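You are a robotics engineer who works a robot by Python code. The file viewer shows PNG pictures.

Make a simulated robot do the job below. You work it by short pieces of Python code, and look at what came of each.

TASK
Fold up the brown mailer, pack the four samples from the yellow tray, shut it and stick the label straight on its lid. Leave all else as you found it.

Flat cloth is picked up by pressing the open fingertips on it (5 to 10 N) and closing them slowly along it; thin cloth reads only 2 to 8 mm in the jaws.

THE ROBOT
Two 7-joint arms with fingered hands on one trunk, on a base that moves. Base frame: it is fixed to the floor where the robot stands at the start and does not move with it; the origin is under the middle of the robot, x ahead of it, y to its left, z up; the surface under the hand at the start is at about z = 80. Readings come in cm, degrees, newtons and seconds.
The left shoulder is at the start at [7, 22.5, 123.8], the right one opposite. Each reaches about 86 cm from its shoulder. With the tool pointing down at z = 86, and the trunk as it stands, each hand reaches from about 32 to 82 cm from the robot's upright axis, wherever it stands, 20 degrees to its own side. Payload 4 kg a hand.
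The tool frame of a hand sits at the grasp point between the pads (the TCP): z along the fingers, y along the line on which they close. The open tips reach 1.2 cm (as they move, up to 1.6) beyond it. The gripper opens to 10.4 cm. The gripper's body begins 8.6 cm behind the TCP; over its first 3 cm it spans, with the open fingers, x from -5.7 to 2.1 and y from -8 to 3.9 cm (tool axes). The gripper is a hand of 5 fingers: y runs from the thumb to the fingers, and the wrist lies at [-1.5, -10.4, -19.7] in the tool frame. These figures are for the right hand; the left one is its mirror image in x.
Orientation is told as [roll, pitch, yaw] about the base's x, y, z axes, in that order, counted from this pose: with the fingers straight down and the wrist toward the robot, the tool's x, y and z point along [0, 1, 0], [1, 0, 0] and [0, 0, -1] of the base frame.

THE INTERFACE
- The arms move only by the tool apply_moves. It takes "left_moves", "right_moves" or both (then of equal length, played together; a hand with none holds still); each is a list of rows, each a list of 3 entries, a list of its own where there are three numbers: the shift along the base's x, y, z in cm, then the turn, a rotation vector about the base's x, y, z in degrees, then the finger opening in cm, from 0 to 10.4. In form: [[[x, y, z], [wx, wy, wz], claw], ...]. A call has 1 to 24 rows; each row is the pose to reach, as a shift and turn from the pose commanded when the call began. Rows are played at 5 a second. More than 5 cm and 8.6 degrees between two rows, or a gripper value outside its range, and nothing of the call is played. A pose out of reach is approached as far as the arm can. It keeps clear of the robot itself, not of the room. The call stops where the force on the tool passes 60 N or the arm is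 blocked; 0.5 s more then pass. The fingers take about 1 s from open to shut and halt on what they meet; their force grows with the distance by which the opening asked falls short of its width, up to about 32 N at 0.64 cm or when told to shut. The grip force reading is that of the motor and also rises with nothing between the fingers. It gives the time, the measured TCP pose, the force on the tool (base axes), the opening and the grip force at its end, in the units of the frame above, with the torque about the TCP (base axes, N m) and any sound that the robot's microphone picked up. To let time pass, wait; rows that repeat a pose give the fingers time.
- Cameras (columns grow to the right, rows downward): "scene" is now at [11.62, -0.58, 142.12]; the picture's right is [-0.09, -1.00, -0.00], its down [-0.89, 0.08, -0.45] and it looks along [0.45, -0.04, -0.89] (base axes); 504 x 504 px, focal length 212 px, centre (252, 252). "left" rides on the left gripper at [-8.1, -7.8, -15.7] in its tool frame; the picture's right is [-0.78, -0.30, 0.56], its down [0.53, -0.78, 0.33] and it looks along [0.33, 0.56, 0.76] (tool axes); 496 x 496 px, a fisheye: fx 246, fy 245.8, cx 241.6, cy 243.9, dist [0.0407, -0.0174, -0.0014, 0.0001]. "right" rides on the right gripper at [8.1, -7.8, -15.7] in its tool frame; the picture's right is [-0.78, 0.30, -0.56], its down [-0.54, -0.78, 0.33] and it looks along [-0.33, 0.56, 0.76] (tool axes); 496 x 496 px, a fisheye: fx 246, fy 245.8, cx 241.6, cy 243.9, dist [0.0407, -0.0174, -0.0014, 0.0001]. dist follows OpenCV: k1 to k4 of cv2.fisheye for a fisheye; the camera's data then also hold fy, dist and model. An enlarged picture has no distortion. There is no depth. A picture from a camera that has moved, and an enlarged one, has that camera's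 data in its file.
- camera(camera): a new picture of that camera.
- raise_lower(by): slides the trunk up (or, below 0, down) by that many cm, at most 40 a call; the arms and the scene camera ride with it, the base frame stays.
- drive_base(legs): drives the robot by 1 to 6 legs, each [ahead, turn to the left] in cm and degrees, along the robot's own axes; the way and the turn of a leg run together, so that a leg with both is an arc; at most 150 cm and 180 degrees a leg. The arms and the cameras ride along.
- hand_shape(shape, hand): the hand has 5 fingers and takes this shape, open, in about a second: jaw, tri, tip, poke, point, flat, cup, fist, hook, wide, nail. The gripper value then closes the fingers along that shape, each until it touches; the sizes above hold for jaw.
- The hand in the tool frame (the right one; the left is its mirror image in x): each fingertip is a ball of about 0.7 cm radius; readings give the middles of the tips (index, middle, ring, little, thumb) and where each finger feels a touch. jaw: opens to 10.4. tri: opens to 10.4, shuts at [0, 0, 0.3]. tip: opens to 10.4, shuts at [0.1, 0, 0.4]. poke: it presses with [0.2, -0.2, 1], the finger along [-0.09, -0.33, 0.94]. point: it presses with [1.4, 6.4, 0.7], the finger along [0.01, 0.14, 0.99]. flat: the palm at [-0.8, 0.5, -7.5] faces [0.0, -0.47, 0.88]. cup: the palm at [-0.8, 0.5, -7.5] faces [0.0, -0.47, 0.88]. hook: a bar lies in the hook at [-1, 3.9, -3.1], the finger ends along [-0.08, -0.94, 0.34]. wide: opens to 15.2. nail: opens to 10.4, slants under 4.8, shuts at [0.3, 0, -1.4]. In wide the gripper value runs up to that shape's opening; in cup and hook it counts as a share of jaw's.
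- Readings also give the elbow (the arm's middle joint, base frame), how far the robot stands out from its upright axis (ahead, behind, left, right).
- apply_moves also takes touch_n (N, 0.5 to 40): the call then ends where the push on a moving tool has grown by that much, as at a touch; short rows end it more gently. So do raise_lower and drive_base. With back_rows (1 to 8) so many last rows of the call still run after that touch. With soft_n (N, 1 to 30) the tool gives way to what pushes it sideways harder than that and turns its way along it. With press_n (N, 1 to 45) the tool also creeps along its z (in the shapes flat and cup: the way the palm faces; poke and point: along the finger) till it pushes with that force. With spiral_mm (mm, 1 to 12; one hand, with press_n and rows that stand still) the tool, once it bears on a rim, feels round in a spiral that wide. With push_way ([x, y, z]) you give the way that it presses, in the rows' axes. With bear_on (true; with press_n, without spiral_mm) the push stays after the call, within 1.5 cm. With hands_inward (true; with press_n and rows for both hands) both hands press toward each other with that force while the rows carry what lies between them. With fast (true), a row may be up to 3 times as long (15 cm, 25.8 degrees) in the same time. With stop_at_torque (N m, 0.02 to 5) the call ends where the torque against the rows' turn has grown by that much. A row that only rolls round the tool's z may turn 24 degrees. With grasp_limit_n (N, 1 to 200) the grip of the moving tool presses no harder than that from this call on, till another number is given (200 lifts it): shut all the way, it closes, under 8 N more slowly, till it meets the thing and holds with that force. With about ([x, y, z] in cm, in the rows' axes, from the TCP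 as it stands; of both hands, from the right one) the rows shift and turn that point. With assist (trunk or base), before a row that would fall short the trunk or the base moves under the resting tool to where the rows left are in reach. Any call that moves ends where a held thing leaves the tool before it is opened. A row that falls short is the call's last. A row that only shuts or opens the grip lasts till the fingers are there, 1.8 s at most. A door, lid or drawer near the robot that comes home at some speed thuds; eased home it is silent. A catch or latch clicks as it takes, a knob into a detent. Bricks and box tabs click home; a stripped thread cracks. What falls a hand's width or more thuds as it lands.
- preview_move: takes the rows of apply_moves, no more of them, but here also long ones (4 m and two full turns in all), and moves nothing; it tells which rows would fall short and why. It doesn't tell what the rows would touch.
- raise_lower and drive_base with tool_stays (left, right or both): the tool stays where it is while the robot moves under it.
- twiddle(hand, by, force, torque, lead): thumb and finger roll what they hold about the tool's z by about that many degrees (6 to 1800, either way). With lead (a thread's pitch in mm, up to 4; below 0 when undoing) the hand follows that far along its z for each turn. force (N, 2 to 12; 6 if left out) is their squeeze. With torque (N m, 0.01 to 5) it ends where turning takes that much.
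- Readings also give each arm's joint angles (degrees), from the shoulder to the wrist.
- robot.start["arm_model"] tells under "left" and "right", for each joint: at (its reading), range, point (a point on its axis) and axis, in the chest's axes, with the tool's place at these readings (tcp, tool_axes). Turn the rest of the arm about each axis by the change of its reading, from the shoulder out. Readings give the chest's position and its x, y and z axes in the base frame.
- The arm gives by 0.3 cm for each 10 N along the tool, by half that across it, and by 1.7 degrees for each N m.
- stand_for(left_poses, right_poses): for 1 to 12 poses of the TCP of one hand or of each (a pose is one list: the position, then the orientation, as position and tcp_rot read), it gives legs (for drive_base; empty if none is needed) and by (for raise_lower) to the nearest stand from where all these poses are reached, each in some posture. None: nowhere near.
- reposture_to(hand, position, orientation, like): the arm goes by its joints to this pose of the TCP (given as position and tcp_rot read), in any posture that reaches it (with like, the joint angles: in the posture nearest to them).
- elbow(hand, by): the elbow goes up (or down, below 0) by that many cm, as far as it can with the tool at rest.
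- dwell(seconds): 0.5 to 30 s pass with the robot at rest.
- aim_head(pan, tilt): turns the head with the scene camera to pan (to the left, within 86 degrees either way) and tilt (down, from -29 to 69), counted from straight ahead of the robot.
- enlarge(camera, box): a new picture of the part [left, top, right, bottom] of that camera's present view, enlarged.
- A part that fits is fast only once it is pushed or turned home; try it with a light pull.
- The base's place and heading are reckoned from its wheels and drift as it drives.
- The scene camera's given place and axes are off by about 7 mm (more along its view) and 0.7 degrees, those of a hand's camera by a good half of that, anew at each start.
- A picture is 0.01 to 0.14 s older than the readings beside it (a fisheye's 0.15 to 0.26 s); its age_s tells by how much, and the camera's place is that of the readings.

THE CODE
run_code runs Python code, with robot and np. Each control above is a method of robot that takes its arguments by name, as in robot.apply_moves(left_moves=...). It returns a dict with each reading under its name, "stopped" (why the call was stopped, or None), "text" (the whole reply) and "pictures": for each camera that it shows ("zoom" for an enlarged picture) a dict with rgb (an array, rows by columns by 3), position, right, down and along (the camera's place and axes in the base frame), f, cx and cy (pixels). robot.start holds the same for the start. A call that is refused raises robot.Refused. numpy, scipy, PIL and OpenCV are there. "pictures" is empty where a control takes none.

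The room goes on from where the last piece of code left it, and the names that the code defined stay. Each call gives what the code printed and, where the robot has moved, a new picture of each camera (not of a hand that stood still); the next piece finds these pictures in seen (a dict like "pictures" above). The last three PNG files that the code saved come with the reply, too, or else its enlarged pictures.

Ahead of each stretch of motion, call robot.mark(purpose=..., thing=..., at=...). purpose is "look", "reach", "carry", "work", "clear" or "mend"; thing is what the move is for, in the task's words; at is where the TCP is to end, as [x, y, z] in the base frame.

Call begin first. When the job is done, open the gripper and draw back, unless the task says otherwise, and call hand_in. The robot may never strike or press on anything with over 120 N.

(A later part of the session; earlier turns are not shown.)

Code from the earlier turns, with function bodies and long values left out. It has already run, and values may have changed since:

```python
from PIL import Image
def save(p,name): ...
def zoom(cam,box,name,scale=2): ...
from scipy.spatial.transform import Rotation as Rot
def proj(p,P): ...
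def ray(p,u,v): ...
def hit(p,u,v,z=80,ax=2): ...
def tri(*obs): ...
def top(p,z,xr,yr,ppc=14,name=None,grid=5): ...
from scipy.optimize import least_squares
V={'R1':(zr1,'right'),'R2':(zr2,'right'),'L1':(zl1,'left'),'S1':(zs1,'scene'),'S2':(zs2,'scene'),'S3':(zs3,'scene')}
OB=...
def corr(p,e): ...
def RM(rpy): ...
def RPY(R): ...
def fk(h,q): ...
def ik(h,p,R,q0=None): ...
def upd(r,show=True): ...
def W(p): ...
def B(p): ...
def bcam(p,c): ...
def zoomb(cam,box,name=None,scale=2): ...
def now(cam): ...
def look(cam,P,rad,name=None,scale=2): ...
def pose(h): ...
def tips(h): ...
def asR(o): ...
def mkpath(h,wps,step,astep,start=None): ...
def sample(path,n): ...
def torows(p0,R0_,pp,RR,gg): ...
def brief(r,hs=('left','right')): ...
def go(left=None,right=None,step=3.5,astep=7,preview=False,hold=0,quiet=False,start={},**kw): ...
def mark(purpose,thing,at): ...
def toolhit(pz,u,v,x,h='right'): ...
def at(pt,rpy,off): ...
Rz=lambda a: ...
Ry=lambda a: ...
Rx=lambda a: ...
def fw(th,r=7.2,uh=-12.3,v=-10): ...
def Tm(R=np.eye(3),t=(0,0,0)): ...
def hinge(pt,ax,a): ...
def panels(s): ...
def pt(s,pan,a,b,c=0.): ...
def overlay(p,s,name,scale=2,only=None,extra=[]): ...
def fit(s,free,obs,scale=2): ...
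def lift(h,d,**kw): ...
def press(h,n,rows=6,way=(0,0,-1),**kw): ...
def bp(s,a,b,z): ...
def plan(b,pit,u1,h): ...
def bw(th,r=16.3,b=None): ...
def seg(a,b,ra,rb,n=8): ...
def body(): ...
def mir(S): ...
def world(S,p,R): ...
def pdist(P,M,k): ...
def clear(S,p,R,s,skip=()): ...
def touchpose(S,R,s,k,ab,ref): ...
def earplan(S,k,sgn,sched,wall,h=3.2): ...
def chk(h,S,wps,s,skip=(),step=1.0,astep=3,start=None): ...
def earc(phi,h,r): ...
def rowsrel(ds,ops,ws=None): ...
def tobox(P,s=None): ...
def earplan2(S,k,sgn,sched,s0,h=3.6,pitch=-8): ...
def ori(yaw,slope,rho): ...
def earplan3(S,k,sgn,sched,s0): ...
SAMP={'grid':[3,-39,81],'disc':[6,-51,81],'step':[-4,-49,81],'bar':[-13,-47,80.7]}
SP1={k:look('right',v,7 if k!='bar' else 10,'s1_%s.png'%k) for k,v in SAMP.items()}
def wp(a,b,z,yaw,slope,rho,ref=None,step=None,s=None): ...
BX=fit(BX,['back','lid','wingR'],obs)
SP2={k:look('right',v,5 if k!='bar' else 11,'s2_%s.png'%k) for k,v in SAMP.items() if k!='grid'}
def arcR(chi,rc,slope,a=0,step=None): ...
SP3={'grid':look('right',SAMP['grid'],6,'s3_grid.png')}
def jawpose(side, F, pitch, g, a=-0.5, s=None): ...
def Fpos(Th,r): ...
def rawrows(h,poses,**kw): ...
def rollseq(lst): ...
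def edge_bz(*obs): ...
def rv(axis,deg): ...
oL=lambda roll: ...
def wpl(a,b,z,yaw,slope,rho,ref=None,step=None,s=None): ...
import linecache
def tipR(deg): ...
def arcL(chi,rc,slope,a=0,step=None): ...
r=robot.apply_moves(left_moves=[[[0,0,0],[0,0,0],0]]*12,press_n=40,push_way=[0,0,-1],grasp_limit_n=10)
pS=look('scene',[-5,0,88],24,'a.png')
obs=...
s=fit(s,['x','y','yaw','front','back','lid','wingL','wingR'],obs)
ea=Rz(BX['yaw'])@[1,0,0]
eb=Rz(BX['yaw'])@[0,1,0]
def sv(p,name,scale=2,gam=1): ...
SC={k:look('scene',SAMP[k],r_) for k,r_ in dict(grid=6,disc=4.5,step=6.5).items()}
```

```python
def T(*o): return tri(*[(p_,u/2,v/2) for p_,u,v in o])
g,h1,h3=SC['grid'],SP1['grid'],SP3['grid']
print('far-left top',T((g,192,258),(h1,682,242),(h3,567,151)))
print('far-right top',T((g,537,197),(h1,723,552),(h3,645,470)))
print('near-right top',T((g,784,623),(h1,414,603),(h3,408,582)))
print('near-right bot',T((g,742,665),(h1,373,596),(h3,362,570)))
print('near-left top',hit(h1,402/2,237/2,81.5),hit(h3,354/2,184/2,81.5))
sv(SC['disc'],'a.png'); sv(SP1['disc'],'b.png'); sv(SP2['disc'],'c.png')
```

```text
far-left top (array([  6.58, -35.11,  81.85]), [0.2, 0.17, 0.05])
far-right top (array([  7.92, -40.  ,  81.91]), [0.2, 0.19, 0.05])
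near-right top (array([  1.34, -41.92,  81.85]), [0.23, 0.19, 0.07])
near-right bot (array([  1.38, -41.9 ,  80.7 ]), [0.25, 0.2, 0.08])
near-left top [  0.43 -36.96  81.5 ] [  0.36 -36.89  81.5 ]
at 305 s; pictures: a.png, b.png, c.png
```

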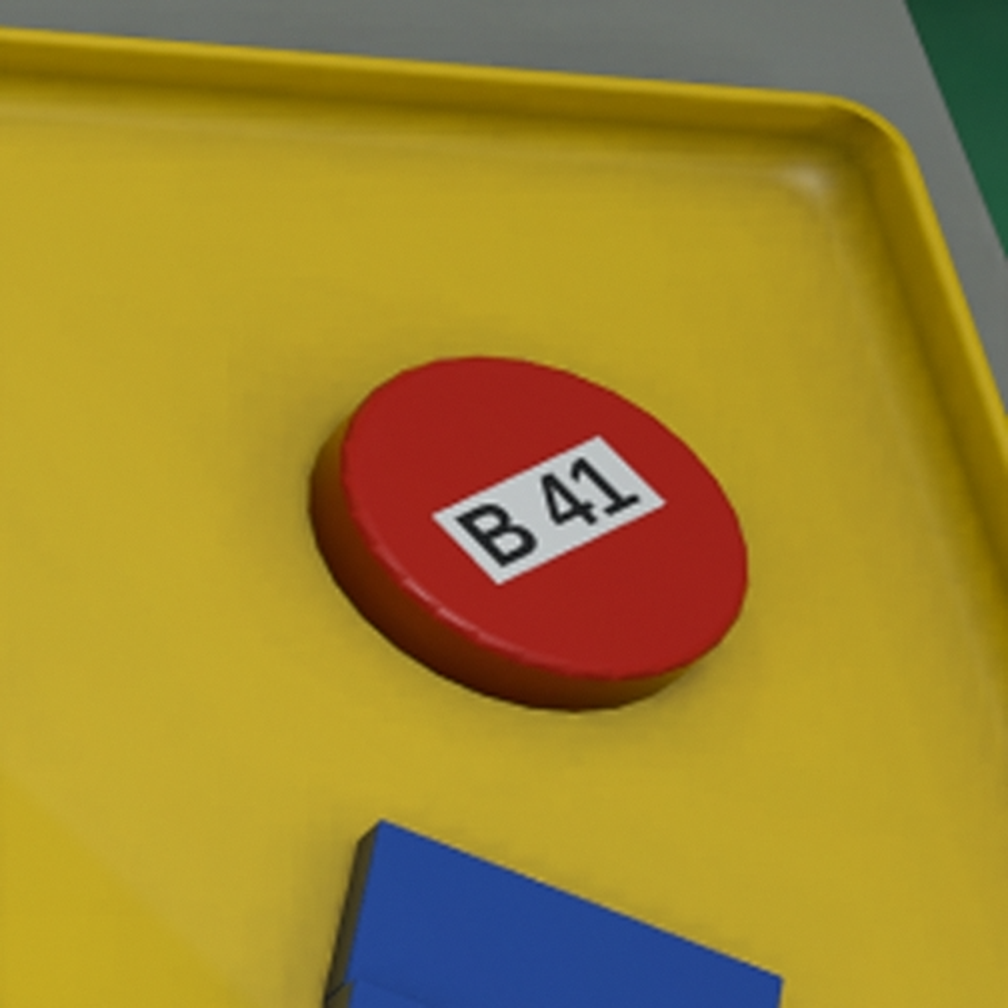

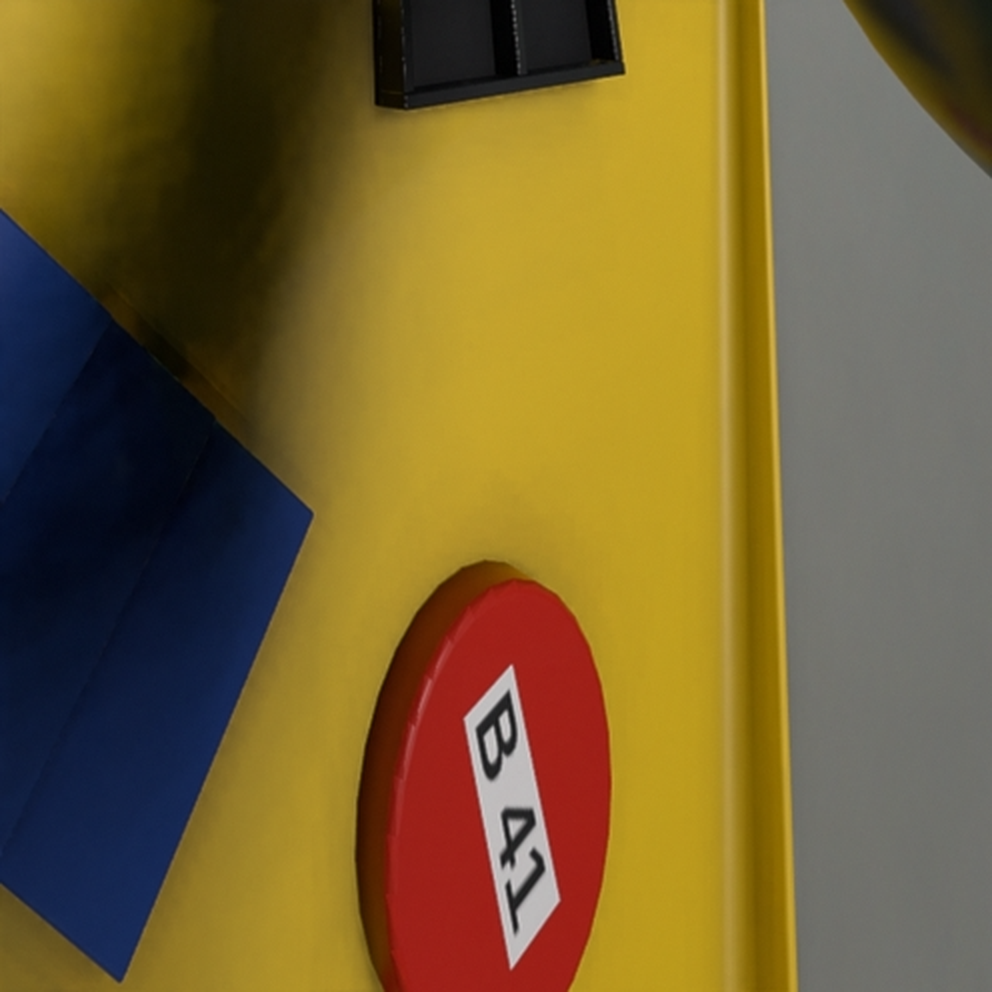

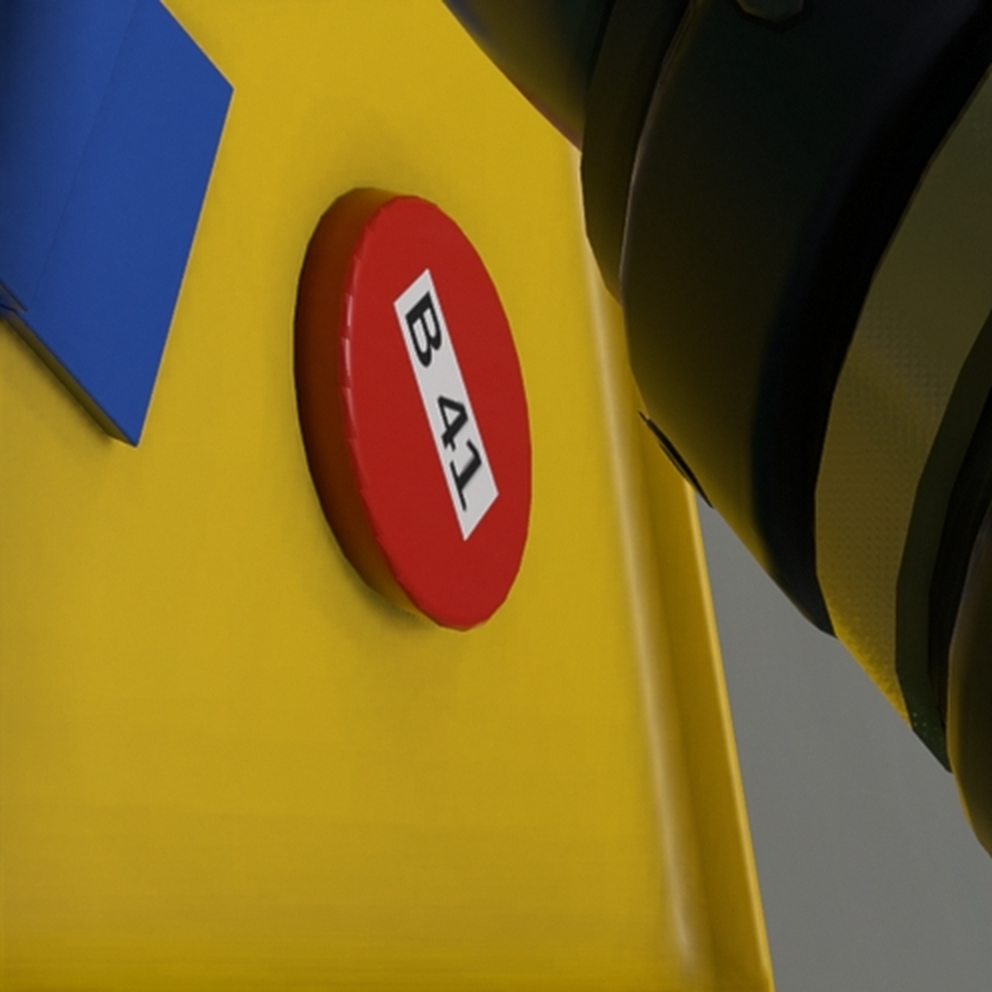

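```python
sv(SC['step'],'a.png',gam=0.7); sv(SP1['step'],'b.png',gam=0.7); sv(SP2['step'],'c.png',gam=0.7)
```

```text
at 305 s; pictures: a.png, b.png, c.png
```

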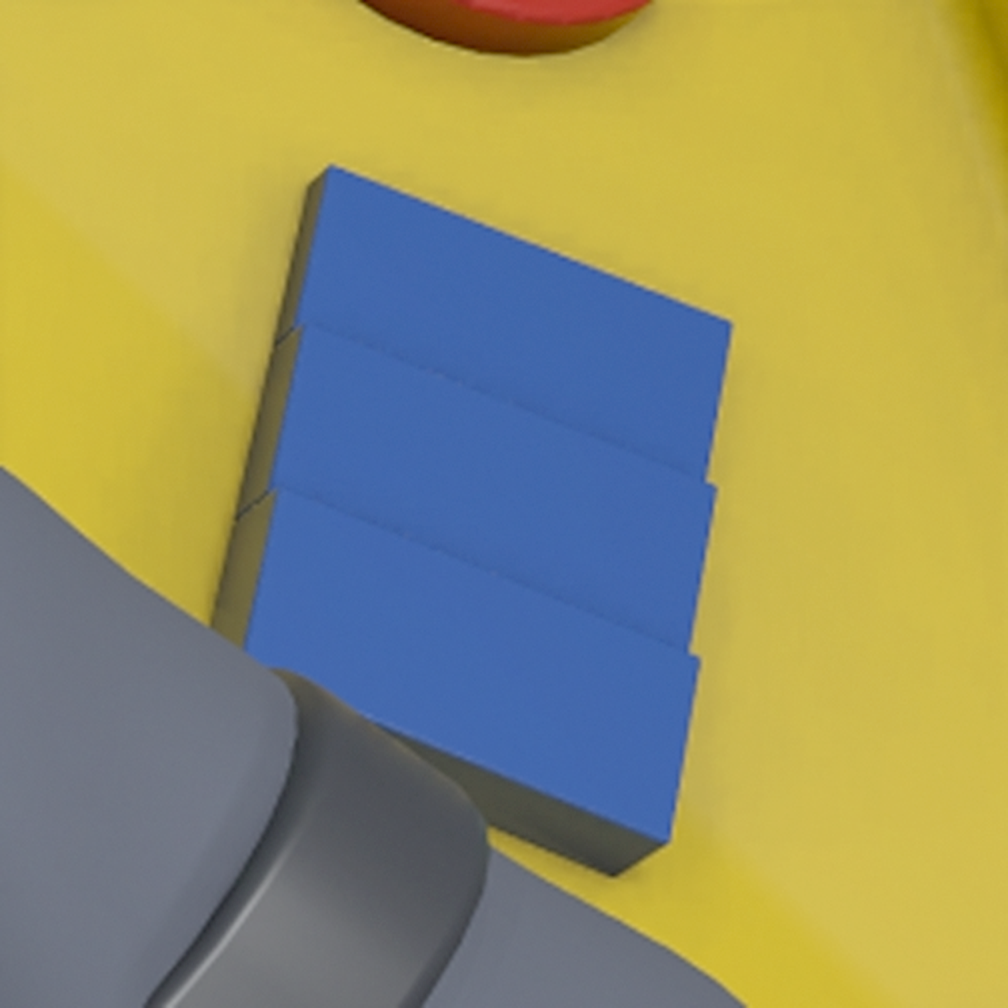

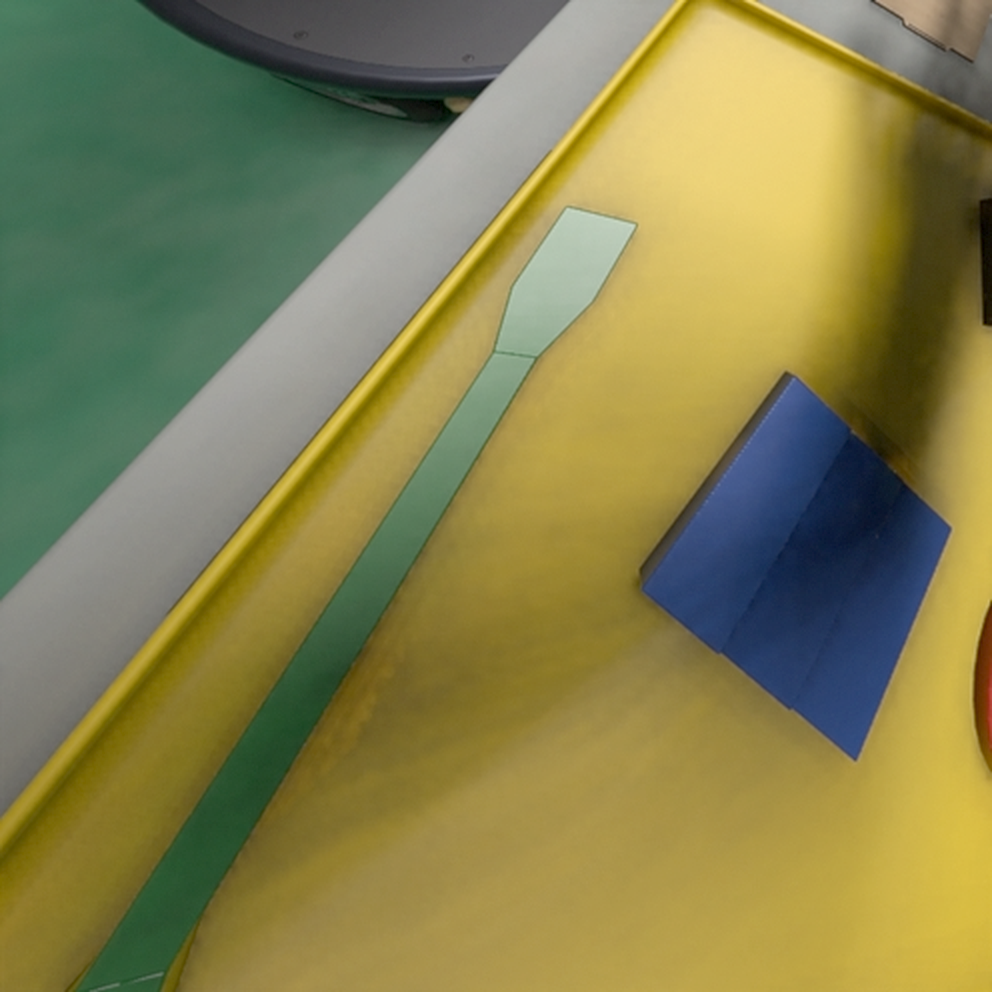

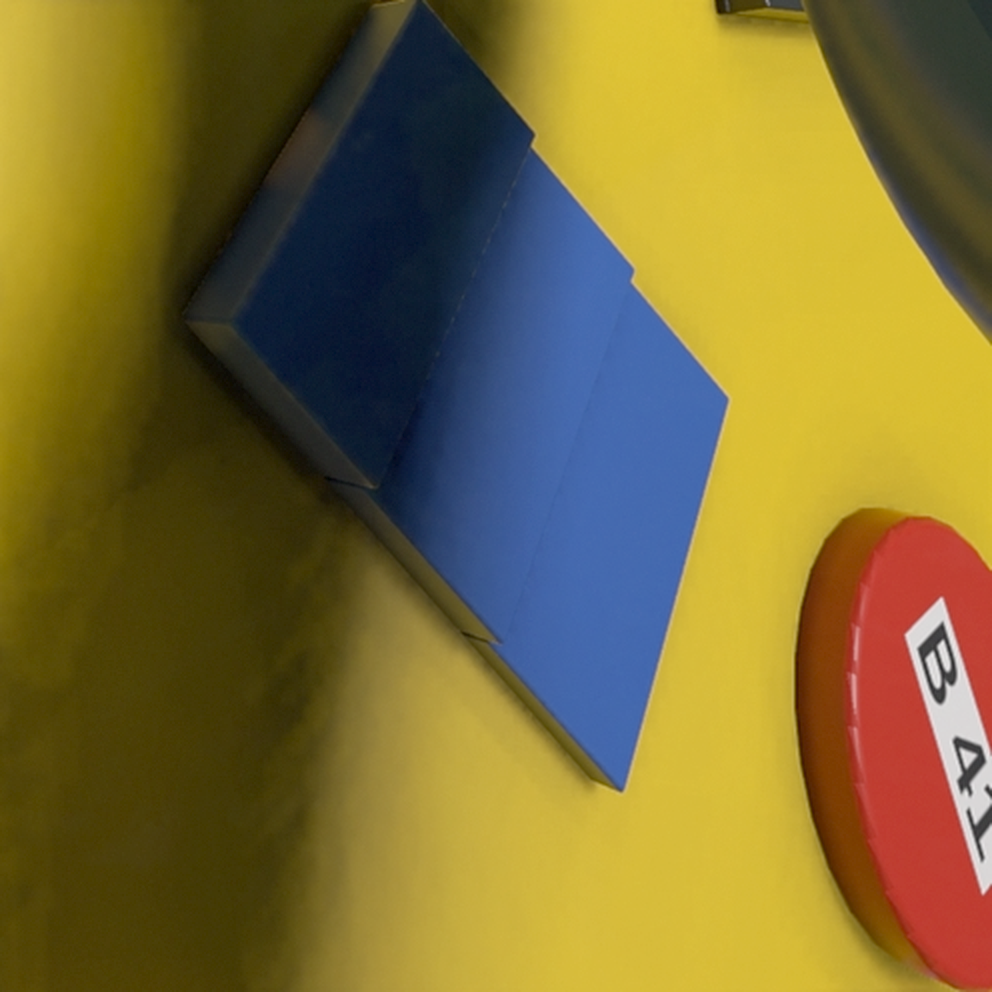

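```python
SC['bar']=look('scene',[-13,-52,81],7); sv(SC['bar'],'a.png',gam=0.7); sv(SP1['bar'],'b.png',gam=0.7); sv(SP2['bar'],'c.png',gam=0.7)
```

```text
at 305 s; pictures: a.png, b.png, c.png
```

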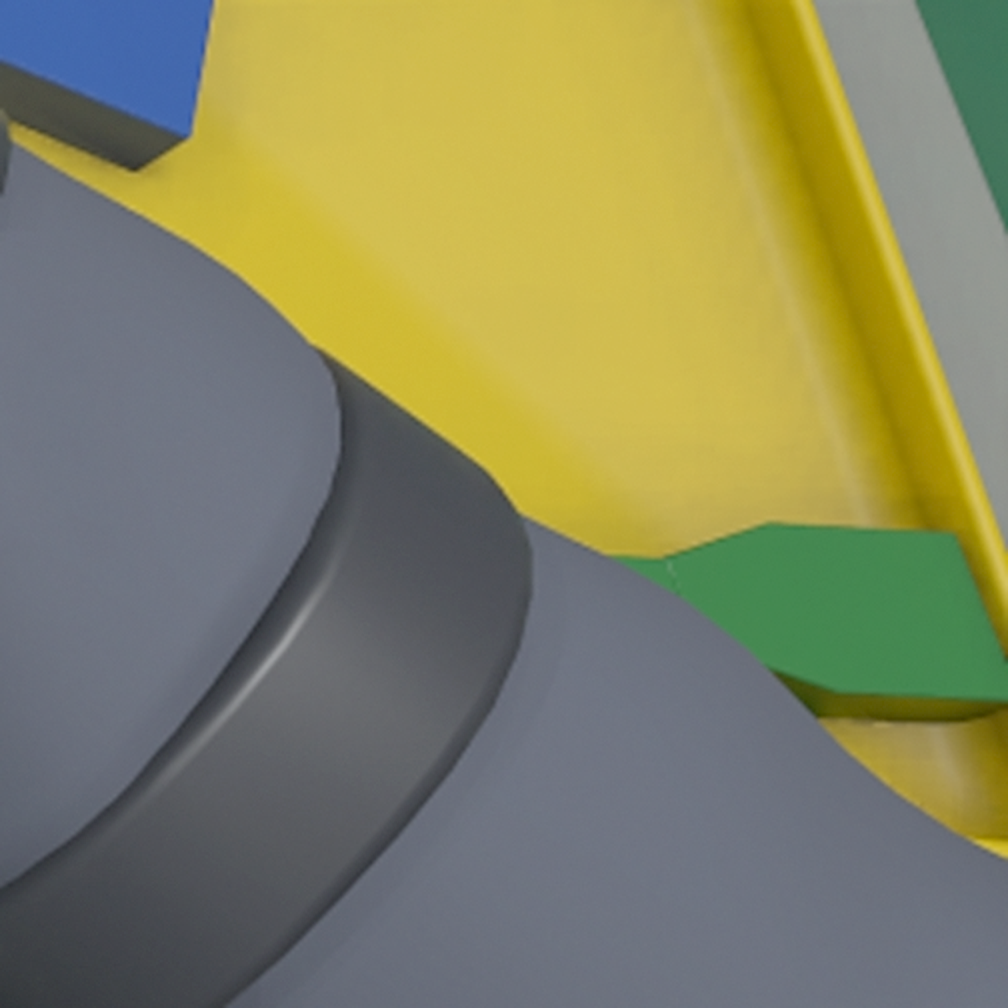

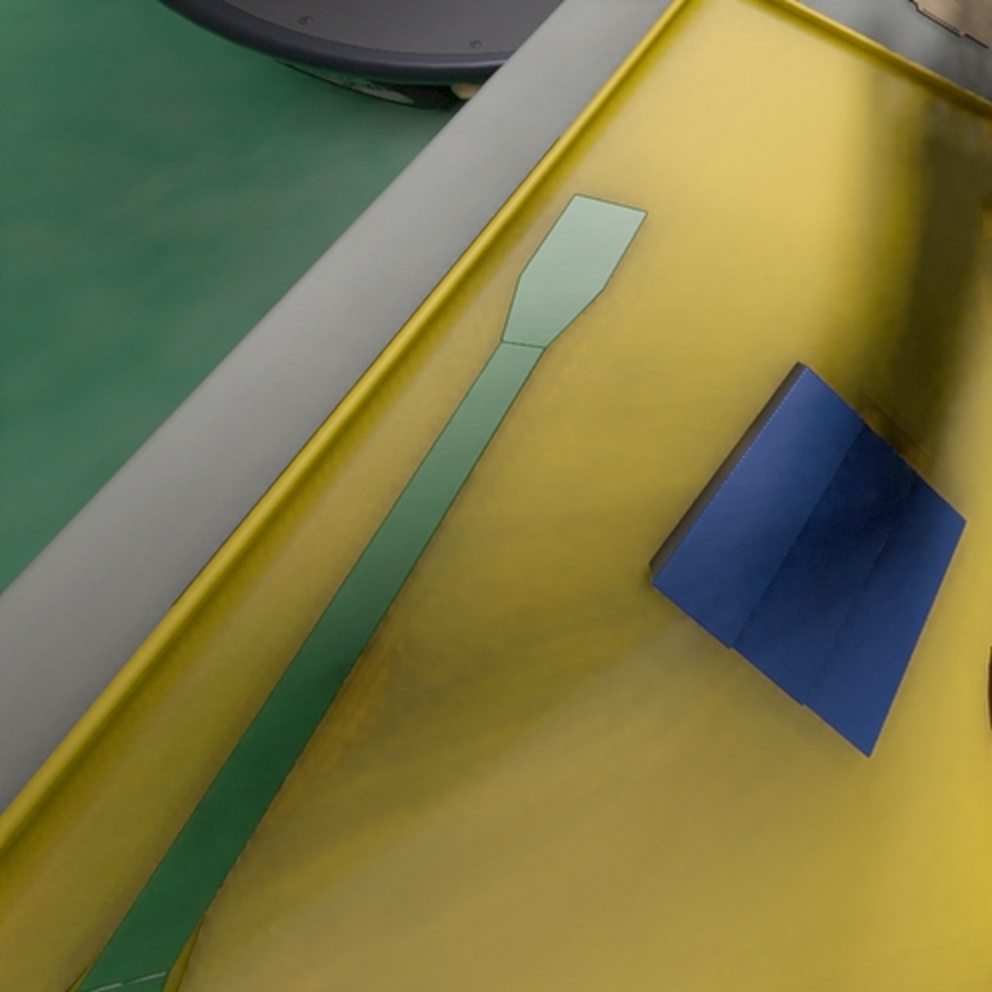

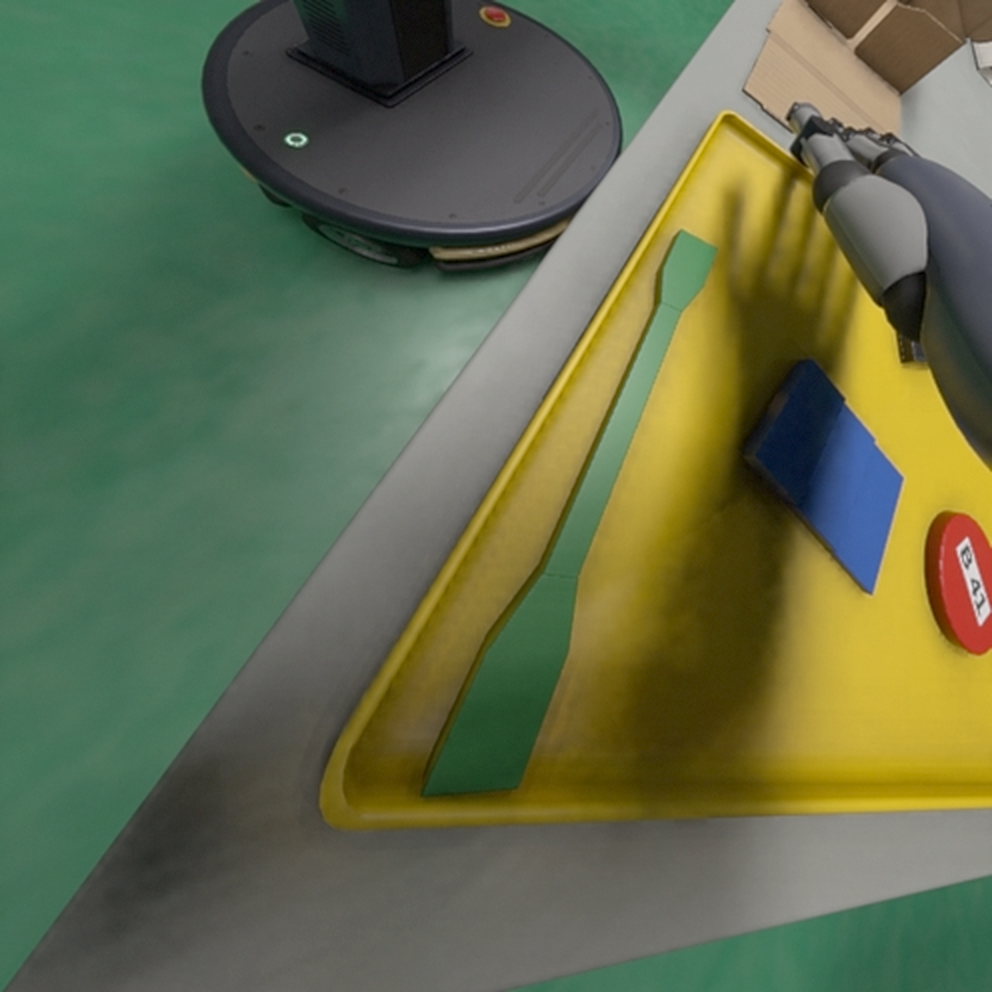

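```python
a,b,c_=SC['disc'],SP1['disc'],SP2['disc']
L=[T((a,433,514),(b,512,665),(c_,428,269)),T((a,600,435),(b,561,903),(c_,499,493)),T((a,665,503),(b,511,970),(c_,465,540)),T((a,499,584),(b,464,719),(c_,394,303))]
for x in L: print('disc label',x)
print('disc centre',np.mean([x[0] for x in L],0))
zc=np.mean([x[0] for x in L],0)[2]
E=np.array([hit(a,u/2,v/2,zc) for u,v in [(342,460),(380,385),(480,357),(600,385),(700,465),(747,560),(715,645),(610,680),(490,640),(390,570)]])
A=np.c_[2*E[:,:2],np.ones(len(E))]; sol=np.linalg.lstsq(A,(E[:,:2]**2).sum(1),rcond=None)[0]; print('circle',sol[:2],np.sqrt(sol[2]+sol[0]**2+sol[1]**2))
a,b,c_=SC['step'],SP1['step'],SP2['step']
print('step far-left top',T((a,331,165),(b,951,528),(c_,729,400)))
print('step far-right top',T((a,733,324),(b,857,760),(c_,622,792)))
print('step near-right top',T((a,669,841),(b,642,590),(c_,234,323)))
print('step near-right bot',T((a,616,877),(b,639,574),(c_,183,317)))
print('step 1/3 right top',T((a,699,657),(b,720,652),(c_,374,488)))
print('step 2/3 right top',T((a,717,485),(b,790,709),(c_,499,643)))
print('step near-left top',T((b,795,375),(c_,420,-3)), hit(b,795/2,375/2,81.6))
a,b,c_=SC['bar'],SP1['bar'],SP2['bar']
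print('bar L front',T((b,576,194),(c_,683,229)),'L back',T((b,648,212),(c_,717,248)))
print('bar neck L front',T((b,501,341),(c_,660,302)),'back',T((b,546,347),(c_,682,310)))
print('bar neck R back',T((a,664,558),(b,166,972),(c_,578,577)),'R front',T((b,82,990),(c_,545,574)))
print('bar R back',T((a,958,533),(c_,518,788)),'shoulder back',T((a,769,522),(c_,570,652)),'shoulder front',T((a,835,690),(c_,490,644)))
print('rim front',[hit(c_,u/2,v/2,81.6).round(2) for u,v in [(660,225),(560,395),(440,580),(345,750)]],'rim right',[hit(c_,u/2,v/2,81.6).round(2) for u,v in [(400,822),(900,808)]])
```

```text
disc label (array([  5.62, -49.62,  81.73]), [0.2, 0.16, 0.06])
disc label (array([  7.02, -52.17,  81.81]), [0.2, 0.18, 0.04])
disc label (array([  6.  , -52.76,  81.78]), [0.2, 0.17, 0.06])
disc label (array([  4.56, -50.19,  81.74]), [0.22, 0.17, 0.06])
disc centre [  5.8  -51.18  81.77]
circle [  5.5  -50.91] 2.547930210010357
step far-left top (array([  1.09, -48.03,  81.21]), [0.24, 0.15, 0.1])
step far-right top (array([ -0.93, -52.5 ,  81.29]), [0.26, 0.2, 0.07])
step near-right top (array([ -8.41, -49.24,  81.7 ]), [0.28, 0.14, 0.15])
step near-right bot (array([ -8.4 , -49.28,  80.54]), [0.29, 0.18, 0.15])
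step 1/3 right top (array([ -5.92, -50.33,  81.69]), [0.27, 0.17, 0.1])
step 2/3 right top (array([ -3.43, -51.43,  81.48]), [0.23, 0.17, 0.06])
step near-left top (array([ -6.32, -44.7 ,  81.74]), [0.01, 0.01]) [ -6.26 -44.72  81.6 ]
bar L front (array([-14.74, -41.88,  81.69]), [0.05, 0.05]) L back (array([-12.83, -41.82,  81.56]), [0.02, 0.02])
bar neck L front (array([-14.24, -45.3 ,  81.58]), [0.01, 0.01]) back (array([-13.27, -45.26,  81.67]), [0.0, 0.0])
bar neck R back (array([-13.2 , -53.39,  81.32]), [0.26, 0.11, 0.21]) R front (array([-14.02, -53.26,  81.78]), [0.0, 0.0])
bar R back (array([-12.74, -56.71,  81.52]), [0.23, 0.23]) shoulder back (array([-12.72, -54.67,  81.41]), [0.24, 0.24]) shoulder front (array([-14.68, -54.72,  81.32]), [0.23, 0.23])
rim front [array([-15.66, -42.25,  81.6 ]), array([-15.91, -49.34,  81.6 ]), array([-16.28, -53.65,  81.6 ]), array([-16.24, -56.12,  81.6 ])] rim right [array([-14.62, -57.01,  81.6 ]), array([  0.66, -57.52,  81.6 ])]
at 305 s; pictures: none, as the robot has not moved
```

```python
def JAW(g,left=False):
    f=g/10.4; S=[body()]
    K=[(0.9,2.4,-6.7),(-0.9,2.6,-6.6),(-2.7,2.3,-6.8),(-4.4,1.5,-7.3)]
    Tp=[(0.6,0.7+5.2*f,0.4),(-1.1,0.7+5.2*f,0.4),(-2.75,0.8+5.2*f,0),(-4.25,1+4.7*f,-1.2-0.7*f)]
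    for k,t,sg in zip(K,Tp,(1.7,2.4,2.0,1.3)):
        k=np.array(k);t=np.array(t); t[2]+=0.4*np.sin(np.pi*f); d=t-k; n=np.array([0,d[2],-d[1]]); n/=np.linalg.norm(n); x=np.linspace(0,1,10)[:,None]
        S.append(np.c_[k+d*x+n*sg*4*x*(1-x),np.linspace(.95,.7,10)])
    t=[0,-0.8-5.2*f,0.3+0.4*np.sin(np.pi*f)]; m=[0.5,-3.2-1.6*f,-5.5]
    S+= [seg(t,m,.72,1.15),seg(m,[1,-3.3,-10],1.3,1.7)]
    S=np.vstack(S); return mir(S) if left else S
def Rtool(y,z):
    y=np.asarray(y,float); y=y/np.linalg.norm(y); z=np.asarray(z,float); z=z-y*(y@z); z/=np.linalg.norm(z); return np.c_[np.cross(y,z),y,z]
EZ=np.array([0,0,1.])
def wingpose(side,X,Yt,g,l=7.0,tilt=22,psi=0,s=None):
    # thumb-tip centre at X outward of the wing's crease and Yt behind the lid's plane
    s=s or BX; c=pt(s,'lid',16.5+l,side*11.8); o=side*eb
    y=np.cos(np.radians(psi))*ea-np.sin(np.radians(psi))*o; zh=-np.cos(np.radians(psi))*o-np.sin(np.radians(psi))*ea
    R=Rtool(y,zh*np.cos(np.radians(tilt))-EZ*np.sin(np.radians(tilt)))
    return (at(c+X*o+Yt*ea,R,[0,-(g/2+0.78),0.3+0.4*np.sin(np.pi*g/10.4)]),R,g)
def wingseq(side,**kw):
    out=[]
    for th,w_,g in [(0,5.3,3.2),(14,5.3,3.2),(28,5.3,3.2),(43,5.2,3.4),(58,5.1,3.9),(73,5.0,4.6),(88,4.9,5.0),(103,4.8,4.9),(118,4.7,4.4),(133,4.6,3.5),(146,4.5,2.6),(158,4.5,1.75),(168,4.5,1.05),(175,4.5,0.55)]:
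        t=np.radians(th); out.append(wingpose(side,w_*np.cos(t)+0.85*np.sin(t),-w_*np.sin(t)+0.85*np.cos(t),g,**kw)+(th,))
    return out
WS=wingseq(1)
for p_,R_,g,th in WS:
    s=dict(BX); s['wingL']=th; print(th,tobox(p_).round(1),clear(JAW(g,True),p_,R_,s))
pl,Rl=pose('left'); print(RPY(WS[0][1]),np.degrees(Rot.from_matrix(WS[0][1]@Rl.T).magnitude()))
from scipy.spatial.transform import Slerp
def slerp(A,B_,f): return Slerp([0,1],Rot.from_matrix([asR(A),asR(B_)]))(f).as_matrix()
Rw=WS[0][1]
wl=[(pl+[0,0,5.0],Rl,3.2),(pl+[0,0.3,9.6],slerp(Rl,Rw,0.1),3.2),(bp(BX,3,19.5,94.5),slerp(Rl,Rw,0.45),3.2),(bp(BX,10.5,22.5,96),slerp(Rl,Rw,0.85),3.2),wingpose(1,7.8,2.4,3.2),wingpose(1,5.5,1.8,3.2)]
chk('left',JAW(3.2,True),wl[1:],BX,start=(wl[0][0],wl[0][1]))
r_=go(wl+[x[:3] for x in WS],None,preview=True)
```

```text
0 [12.6 17.7 95.6] {'wingL': -0.6, 'lid': 4.6, 'sideL': 7.5, 'spL': 7.6}
14 [11.3 17.7 95.6] {'wingL': -0.1, 'lid': 4.6, 'sideL': 7.3, 'spL': 7.3}
28 [10.  17.5 95.6] {'wingL': 0.0, 'lid': 4.6, 'spL': 7.2, 'sideL': 7.2}
43 [ 8.9 16.8 95.6] {'wingL': 0.0, 'lid': 3.7, 'sideL': 6.3, 'back': 6.4}
58 [ 8.2 15.8 95.6] {'wingL': 0.0, 'lid': 2.6, 'sideL': 5.6, 'back': 5.6}
73 [ 7.9 14.7 95.6] {'wingL': 0.0, 'lid': 1.7, 'sideL': 5.0, 'back': 5.0}
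88 [ 7.8 13.5 95.6] {'wingL': 0.0, 'lid': 0.9, 'back': 4.5, 'sideL': 4.6}
103 [ 7.7 12.2 95.6] {'wingL': 0.1, 'lid': 0.7, 'back': 4.1, 'sideL': 4.1}
118 [ 7.8 11.  95.6] {'wingL': 0.1, 'lid': 0.5, 'back': 3.6, 'sideL': 3.6}
133 [ 7.9  9.9 95.6] {'wingL': 0.1, 'lid': 0.2, 'back': 3.3, 'sideL': 3.4}
146 [ 8.2  9.1 95.6] {'lid': 0.0, 'wingL': 0.1, 'back': 3.2, 'sideL': 3.5}
158 [ 8.5  8.4 95.5] {'lid': -0.1, 'wingL': 0.1, 'back': 3.2, 'inL': 3.6}
168 [ 8.9  8.  95.5] {'lid': -0.1, 'wingL': 0.1, 'back': 3.2, 'inL': 3.8}
175 [ 9.2  7.7 95.5] {'lid': -0.0, 'wingL': 0.1, 'back': 3.2, 'spL': 3.9}
[-68.     0.    -0.44] 119.95755354298589
[('wingL', (-0.0, [9.0, 16.9, 95.6])), ('inL', (0.8, [-4.3, 11.9, 88.5])), ('spL', (0.8, [-4.3, 11.9, 88.5])), ('beL', (1.3, [-4.3, 11.9, 87.3])), ('sideL', (1.5, [-4.3, 11.9, 87.3]))]
24 rows; every row is in reach
left fingertips at the last pose, as now bent (base frame): [[49.6, -0.2, 94.0], [50.0, 0.3, 92.5], [50.2, 1.1, 91.0], [50.8, 2.7, 90.1], [47.8, 0.7, 93.3]]
at 305 s; pictures: scene
```

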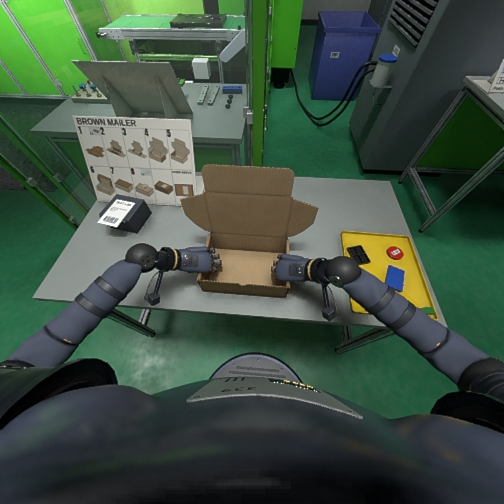

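```python
mark('work','mailer, held down at its right wall',pose('right')[0])
r=robot.apply_moves(right_moves=[[[0,0,0],[0,0,0],0]]*4,press_n=28,push_way=[0,0,-1],bear_on=True); upd(r,False); brief(r,['right'])
mark('reach','left lid wing of the mailer',wl[-1][0])
pl,Rl=pose('left')
r=rawrows('left',[(pl+[0,0,1.2],Rl,1.6),(pl+[0,0,2.6],Rl,2.6),(pl+[0,0,4.5],Rl,3.2)]); brief(r,['left'])
pl2,Rl2=pose('left')
w=[(pl+[0,0.3,9.6],slerp(Rl,Rw,0.1),3.2)]+wl[2:]
r=go(w,None,step=3.0,astep=7.5)
s=dict(BX); pS=look('scene',[-3,8,90],22); overlay(pS,s,'a.png')
pZ=look('scene',bp(BX,2,12,82),7,'b.png')
```

```text
t 305.5 stopped: None
  right [ -5.08 -12.82  81.77] [-28.1  -1.7  90.6] F [ 1.53 -1.87 26.6 ] T [-0.34  0.7  -0.3 ] w 0.52 gf 26.6 q [ 16.  36. -47. 114.  44. -50. -50.]
  | left_mean force: [0.43, 2.45, 37.76]
  | left_touch: [[-0.78, 0.58, 0.65], -, [2.76, 0.63, -0.12], [4.29, 0.79, -1.18], [0.11, -0.48, 0.14]]
  | right_mean force: [1.04, -2.11, 19.96]
  | right_still pressing with: 28
  | right_touch: [[0.98, 0.24, 0.61], [-0.98, 0.06, 0.23], [-2.74, 0.15, -0.03], -, [0.13, -0.85, 0.33]]
  | right joints allow a turn about the tool's z of: [70.0, -230.0]
t 307.1 stopped: None
  left [-4.55 12.16 84.22] [ 28.3  -3.5 -89.1] F [-0.45 -0.64 -0.3 ] T [-0.01  0.03  0.02] w 3.33 gf 0.1 q [ -0.  45. -20. 116.  67. -54. -74.]
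  | right_still pressing with: 28
  | right_touch: [[1.05, 0.3, 0.64], [-1.1, 0.16, 0.2], [-2.7, 0.08, 0.0], -, [0.13, -0.85, 0.24]]
  | left joints allow a turn about the tool's z of: [220.0, -80.0]
t 311.2 stopped: None
  left [ 9.09 16.68 95.68] [-68.2  -0.3  -0.6] F [-0.13  0.48 -0.3 ] T [-0.02 -0.01 -0.04] w 3.31 gf 0.0 q [ 16.  37.  -7.  84. 101. -54.   8.]
  right [ -5.13 -12.7   81.72] [-28.1  -2.1  90.9] F [-2.04 -4.79 27.9 ] T [-0.25  0.53 -0.16] w 0.53 gf 26.0 q [ 16.  36. -47. 114.  44. -50. -50.]
  | right_still pressing with: 28
  | right_touch: [[1.14, 0.29, 0.54], [-0.97, 0.18, 0.17], [-2.68, 0.18, 0.03], -, [0.1, -0.78, 0.24]]
  | left joints allow a turn about the tool's z of: [80.0, -140.0]
Traceback (most recent call last):
  File "code168", line 9, in <module>
    s=dict(BX); pS=look('scene',[-3,8,90],22); overlay(pS,s,'a.png')
                   ~~~~^^^^^^^^^^^^^^^^^^^^^^
  File "code11", line 17, in look
    p=now(cam); c=proj(p,P); d=np.linalg.norm(np.asarray(P)-p['position']); r=max(p['f']*rad/d,20)
  File "code11", line 15, in now
    def now(cam): return bcam(robot.camera(camera=cam)['pictures'][cam],cam)
                         ~~~~^^^^^^^^^^^^^^^^^^^^^^^^^^^^^^^^^^^^^^^^^^^^^^^
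  File "code11", line 6, in bcam
    q=corr(p,E[c]); q['position']=B(q['position'])
             ~^^^
IndexError: only integers, slices (`:`), ellipsis (`...`), numpy.newaxis (`None`) and integer or boolean arrays are valid indices
at 311 s; pictures: scene, left
```

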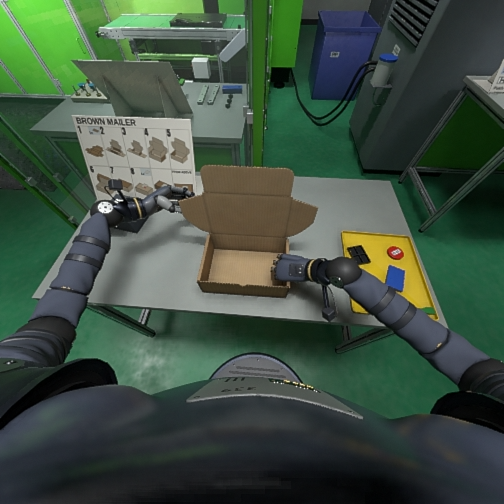

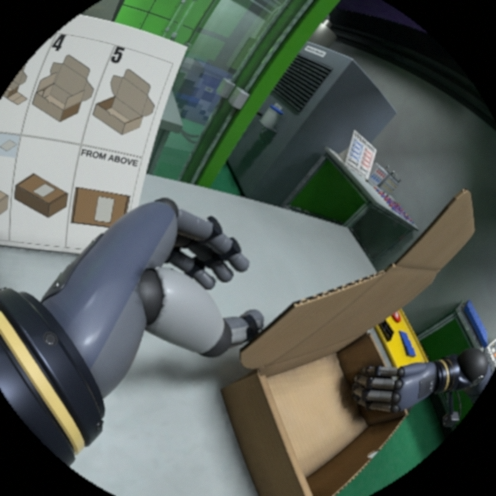

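```python
import re
def recal():
    names=list(OB); cams=['scene','left','right']
    X0=np.array([tri(*[(V[v][0],u/2,w/2) for v,u,w in OB[n]])[0] for n in names])
    sig={'scene':np.array([.4,.4,.7,.45,.45,.45]),'left':np.array([.25,.25,.4,.25,.25,.25]),'right':np.array([.25,.25,.4,.25,.25,.25])}
    def res(x):
        E_={c:x[6*i:6*i+6] for i,c in enumerate(cams)}; zf=x[18]; X=x[19:].reshape(-1,3)
        Q={k:corr(p,E_[c]) for k,(p,c) in V.items()}; r=[]
        for n,P in zip(names,X):
            for v,u,w in OB[n]: r+=list((proj(Q[v],P)-[u/2,w/2])/0.6)
            if n.startswith('f_'): r.append((P[2]-zf)/0.03)
        for c in cams: r+=list(E_[c]/sig[c])
        return np.array(r)
    s_=least_squares(res,np.r_[np.zeros(18),80.5,X0.ravel()],loss='soft_l1'); print(s_.cost,s_.x[18])
    return {c:s_.x[6*i:6*i+6] for i,c in enumerate(cams)}
E=recal(); print(E)
p_=now('scene'); print(p_['position'],SC['grid']['position'])
q_=look('scene',SAMP['grid'],6); print(q_['along'],SC['grid']['along'])
s=dict(BX); pS=look('scene',[-3,8,90],22); overlay(pS,s,'a.png')
pZ=look('scene',bp(BX,2,12,82),7,'b.png')
```

```text
17.788836009903356 80.48520434407637
{'scene': array([-0.42,  0.03, -0.17,  0.1 , -0.12,  0.58]), 'left': array([ 0.22,  0.  ,  0.13, -0.02, -0.01, -0.04]), 'right': array([ 0.08, -0.06, -0.19,  0.15,  0.05, -0.02])}
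[-36.57  -5.66 143.04] [-36.69  -5.74 143.15]
[ 0.53  0.05 -0.85] [ 0.53  0.05 -0.85]
at 311 s; pictures: a.png, b.png
```

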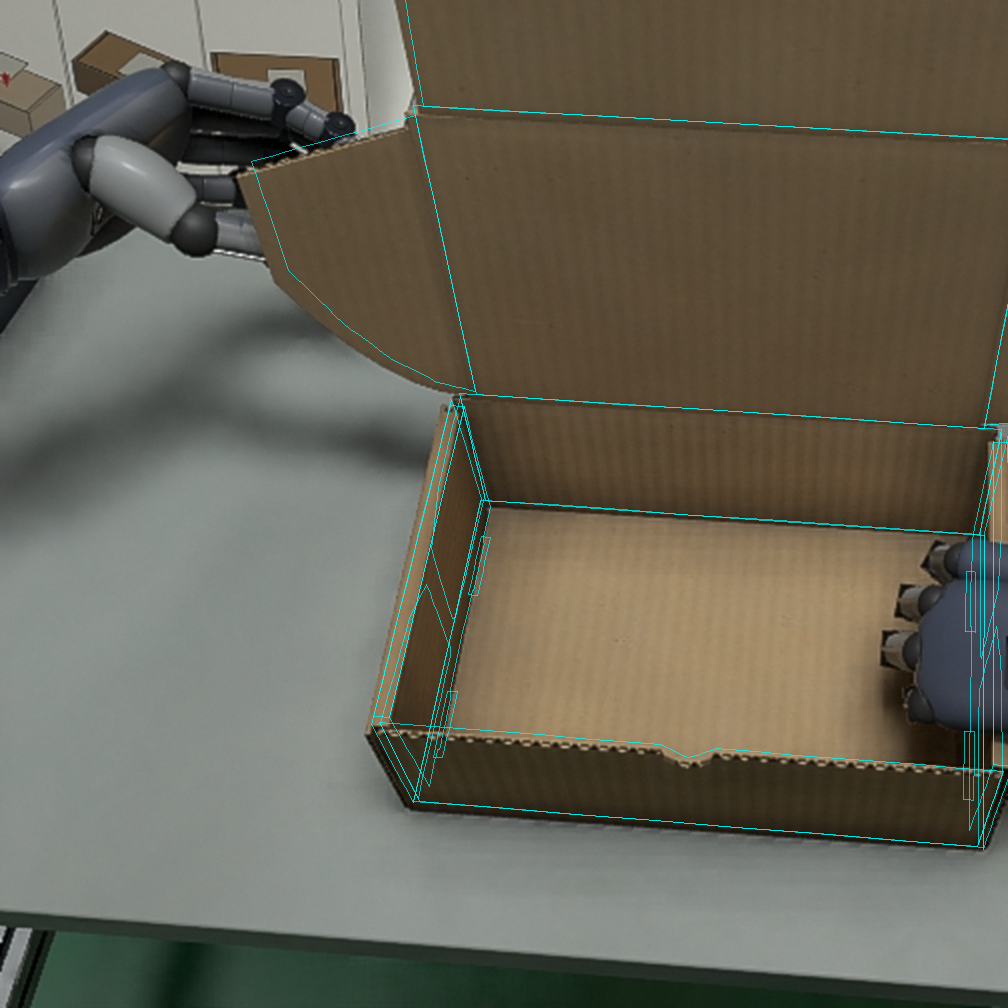

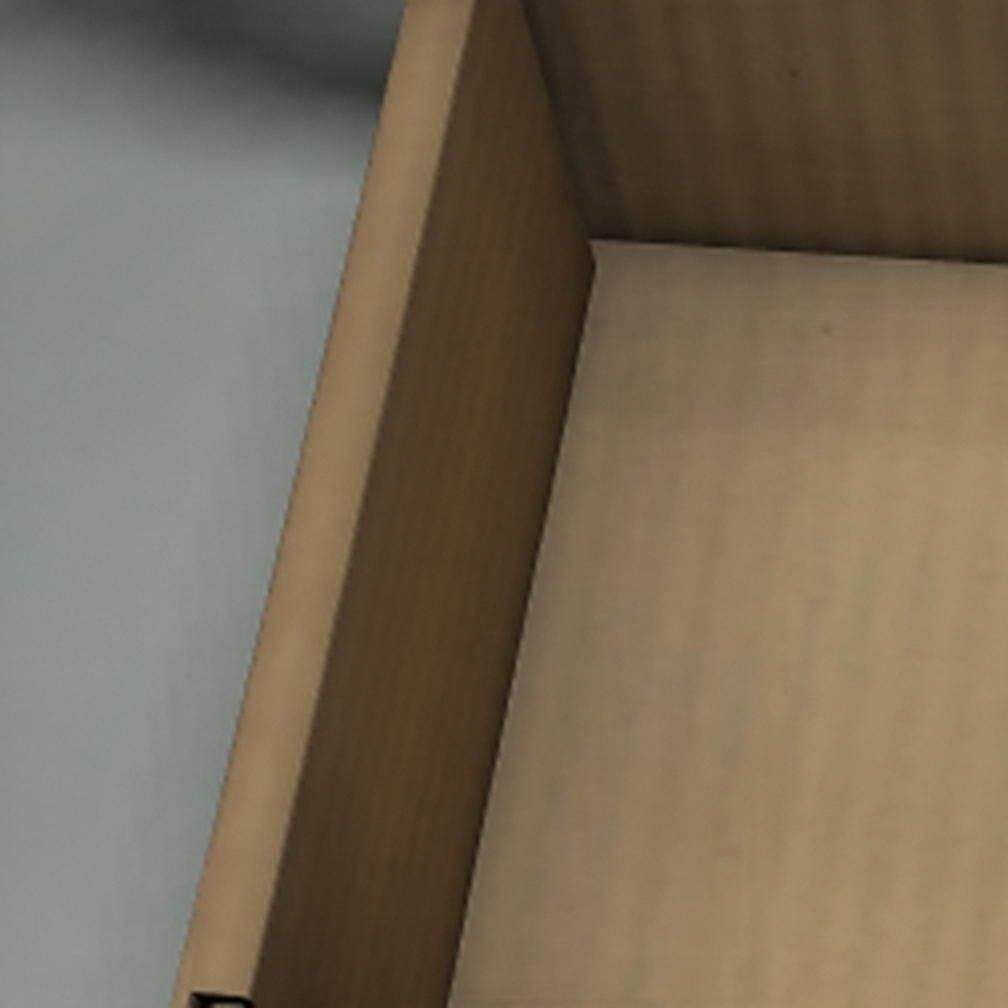

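```python
A1=np.array([q_[k] for k in('right','down','along')]); A0=np.array([SC['grid'][k] for k in('right','down','along')])
print(np.degrees(Rot.from_matrix(A1@A0.T).as_rotvec()).tolist())
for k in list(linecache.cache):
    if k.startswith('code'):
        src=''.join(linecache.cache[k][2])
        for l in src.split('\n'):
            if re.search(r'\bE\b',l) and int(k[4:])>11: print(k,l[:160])
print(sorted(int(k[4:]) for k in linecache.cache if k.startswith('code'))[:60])
```

```text
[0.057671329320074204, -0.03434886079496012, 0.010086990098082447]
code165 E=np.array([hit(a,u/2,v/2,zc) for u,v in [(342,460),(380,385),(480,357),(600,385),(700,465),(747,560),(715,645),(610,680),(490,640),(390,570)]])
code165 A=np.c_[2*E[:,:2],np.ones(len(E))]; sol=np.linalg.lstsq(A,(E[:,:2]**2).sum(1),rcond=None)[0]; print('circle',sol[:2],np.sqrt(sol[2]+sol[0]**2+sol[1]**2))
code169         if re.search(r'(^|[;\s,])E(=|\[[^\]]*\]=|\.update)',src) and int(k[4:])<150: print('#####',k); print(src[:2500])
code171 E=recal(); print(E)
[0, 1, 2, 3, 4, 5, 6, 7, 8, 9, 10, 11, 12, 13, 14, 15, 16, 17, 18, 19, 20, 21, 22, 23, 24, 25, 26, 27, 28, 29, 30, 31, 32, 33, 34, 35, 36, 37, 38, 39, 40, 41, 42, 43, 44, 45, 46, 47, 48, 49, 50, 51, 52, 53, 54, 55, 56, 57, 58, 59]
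at 311 s; pictures: none, as the robot has not moved
```

```python
obs=[(pS,'floor',-8.28,12.85,410,806),(pS,'floor',-8.2,-12.85,988,849),(pS,'front',-16.5,12.6,374,728),(pS,'back',16.5,12.6,453,397),(pS,'back',16.5,-12.6,1002,428),(pS,'lid',32.65,11.8,405,114),(pS,'wingL',29.25,19.1,237,173)]
BX.update(fit(BX,['x','y','yaw','back','lid','wingL'],obs)); ea=Rz(BX['yaw'])@[1,0,0]; eb=Rz(BX['yaw'])@[0,1,0]
WS=wingseq(1)
mark('work','left lid wing of the mailer',WS[-1][0])
r=rawrows('left',[x[:3] for x in WS[:7]],grasp_limit_n=16); brief(r)
s=dict(BX); s['wingL']=88
pS=look('scene',[-1,8,92],18); overlay(pS,s,'a.png')
```

```text
{'x': -4.78, 'y': -0.72, 'yaw': 0.04, 'back': 86.01, 'lid': -0.02, 'wingL': -0.21} res cm [0.09 0.31 0.09 0.05 0.23 0.02 0.17]
t 313.0 stopped: None
  left [ 2.9  13.26 95.58] [-68.   -0.    0.1] F [3.7  2.43 0.7 ] T [-0.01  0.02 -0.1 ] w 5.19 gf 0.2 q [  3.  40.  -5. 101.  97. -47.  17.]
  right [ -5.19 -12.33  81.72] [-28.8  -2.4  91.7] F [-5.19 -1.9  25.7 ] T [-0.15  0.1   0.17] w 0.57 gf 26.4 q [ 15.  37. -48. 114.  44. -48. -52.]
  | left_touch: [-, -, -, -, [-0.28, -4.42, 0.37]]
  | right_still pressing with: 28
  | right_touch: [[1.0, 0.23, 0.43], [-1.08, 0.2, 0.15], [-2.83, 0.33, -0.04], [-4.25, 0.64, -1.22], [-0.01, -0.9, 0.22]]
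  | left joints allow a turn about the tool's z of: [120.0, -180.0]
at 313 s; pictures: scene, left, a.png
```

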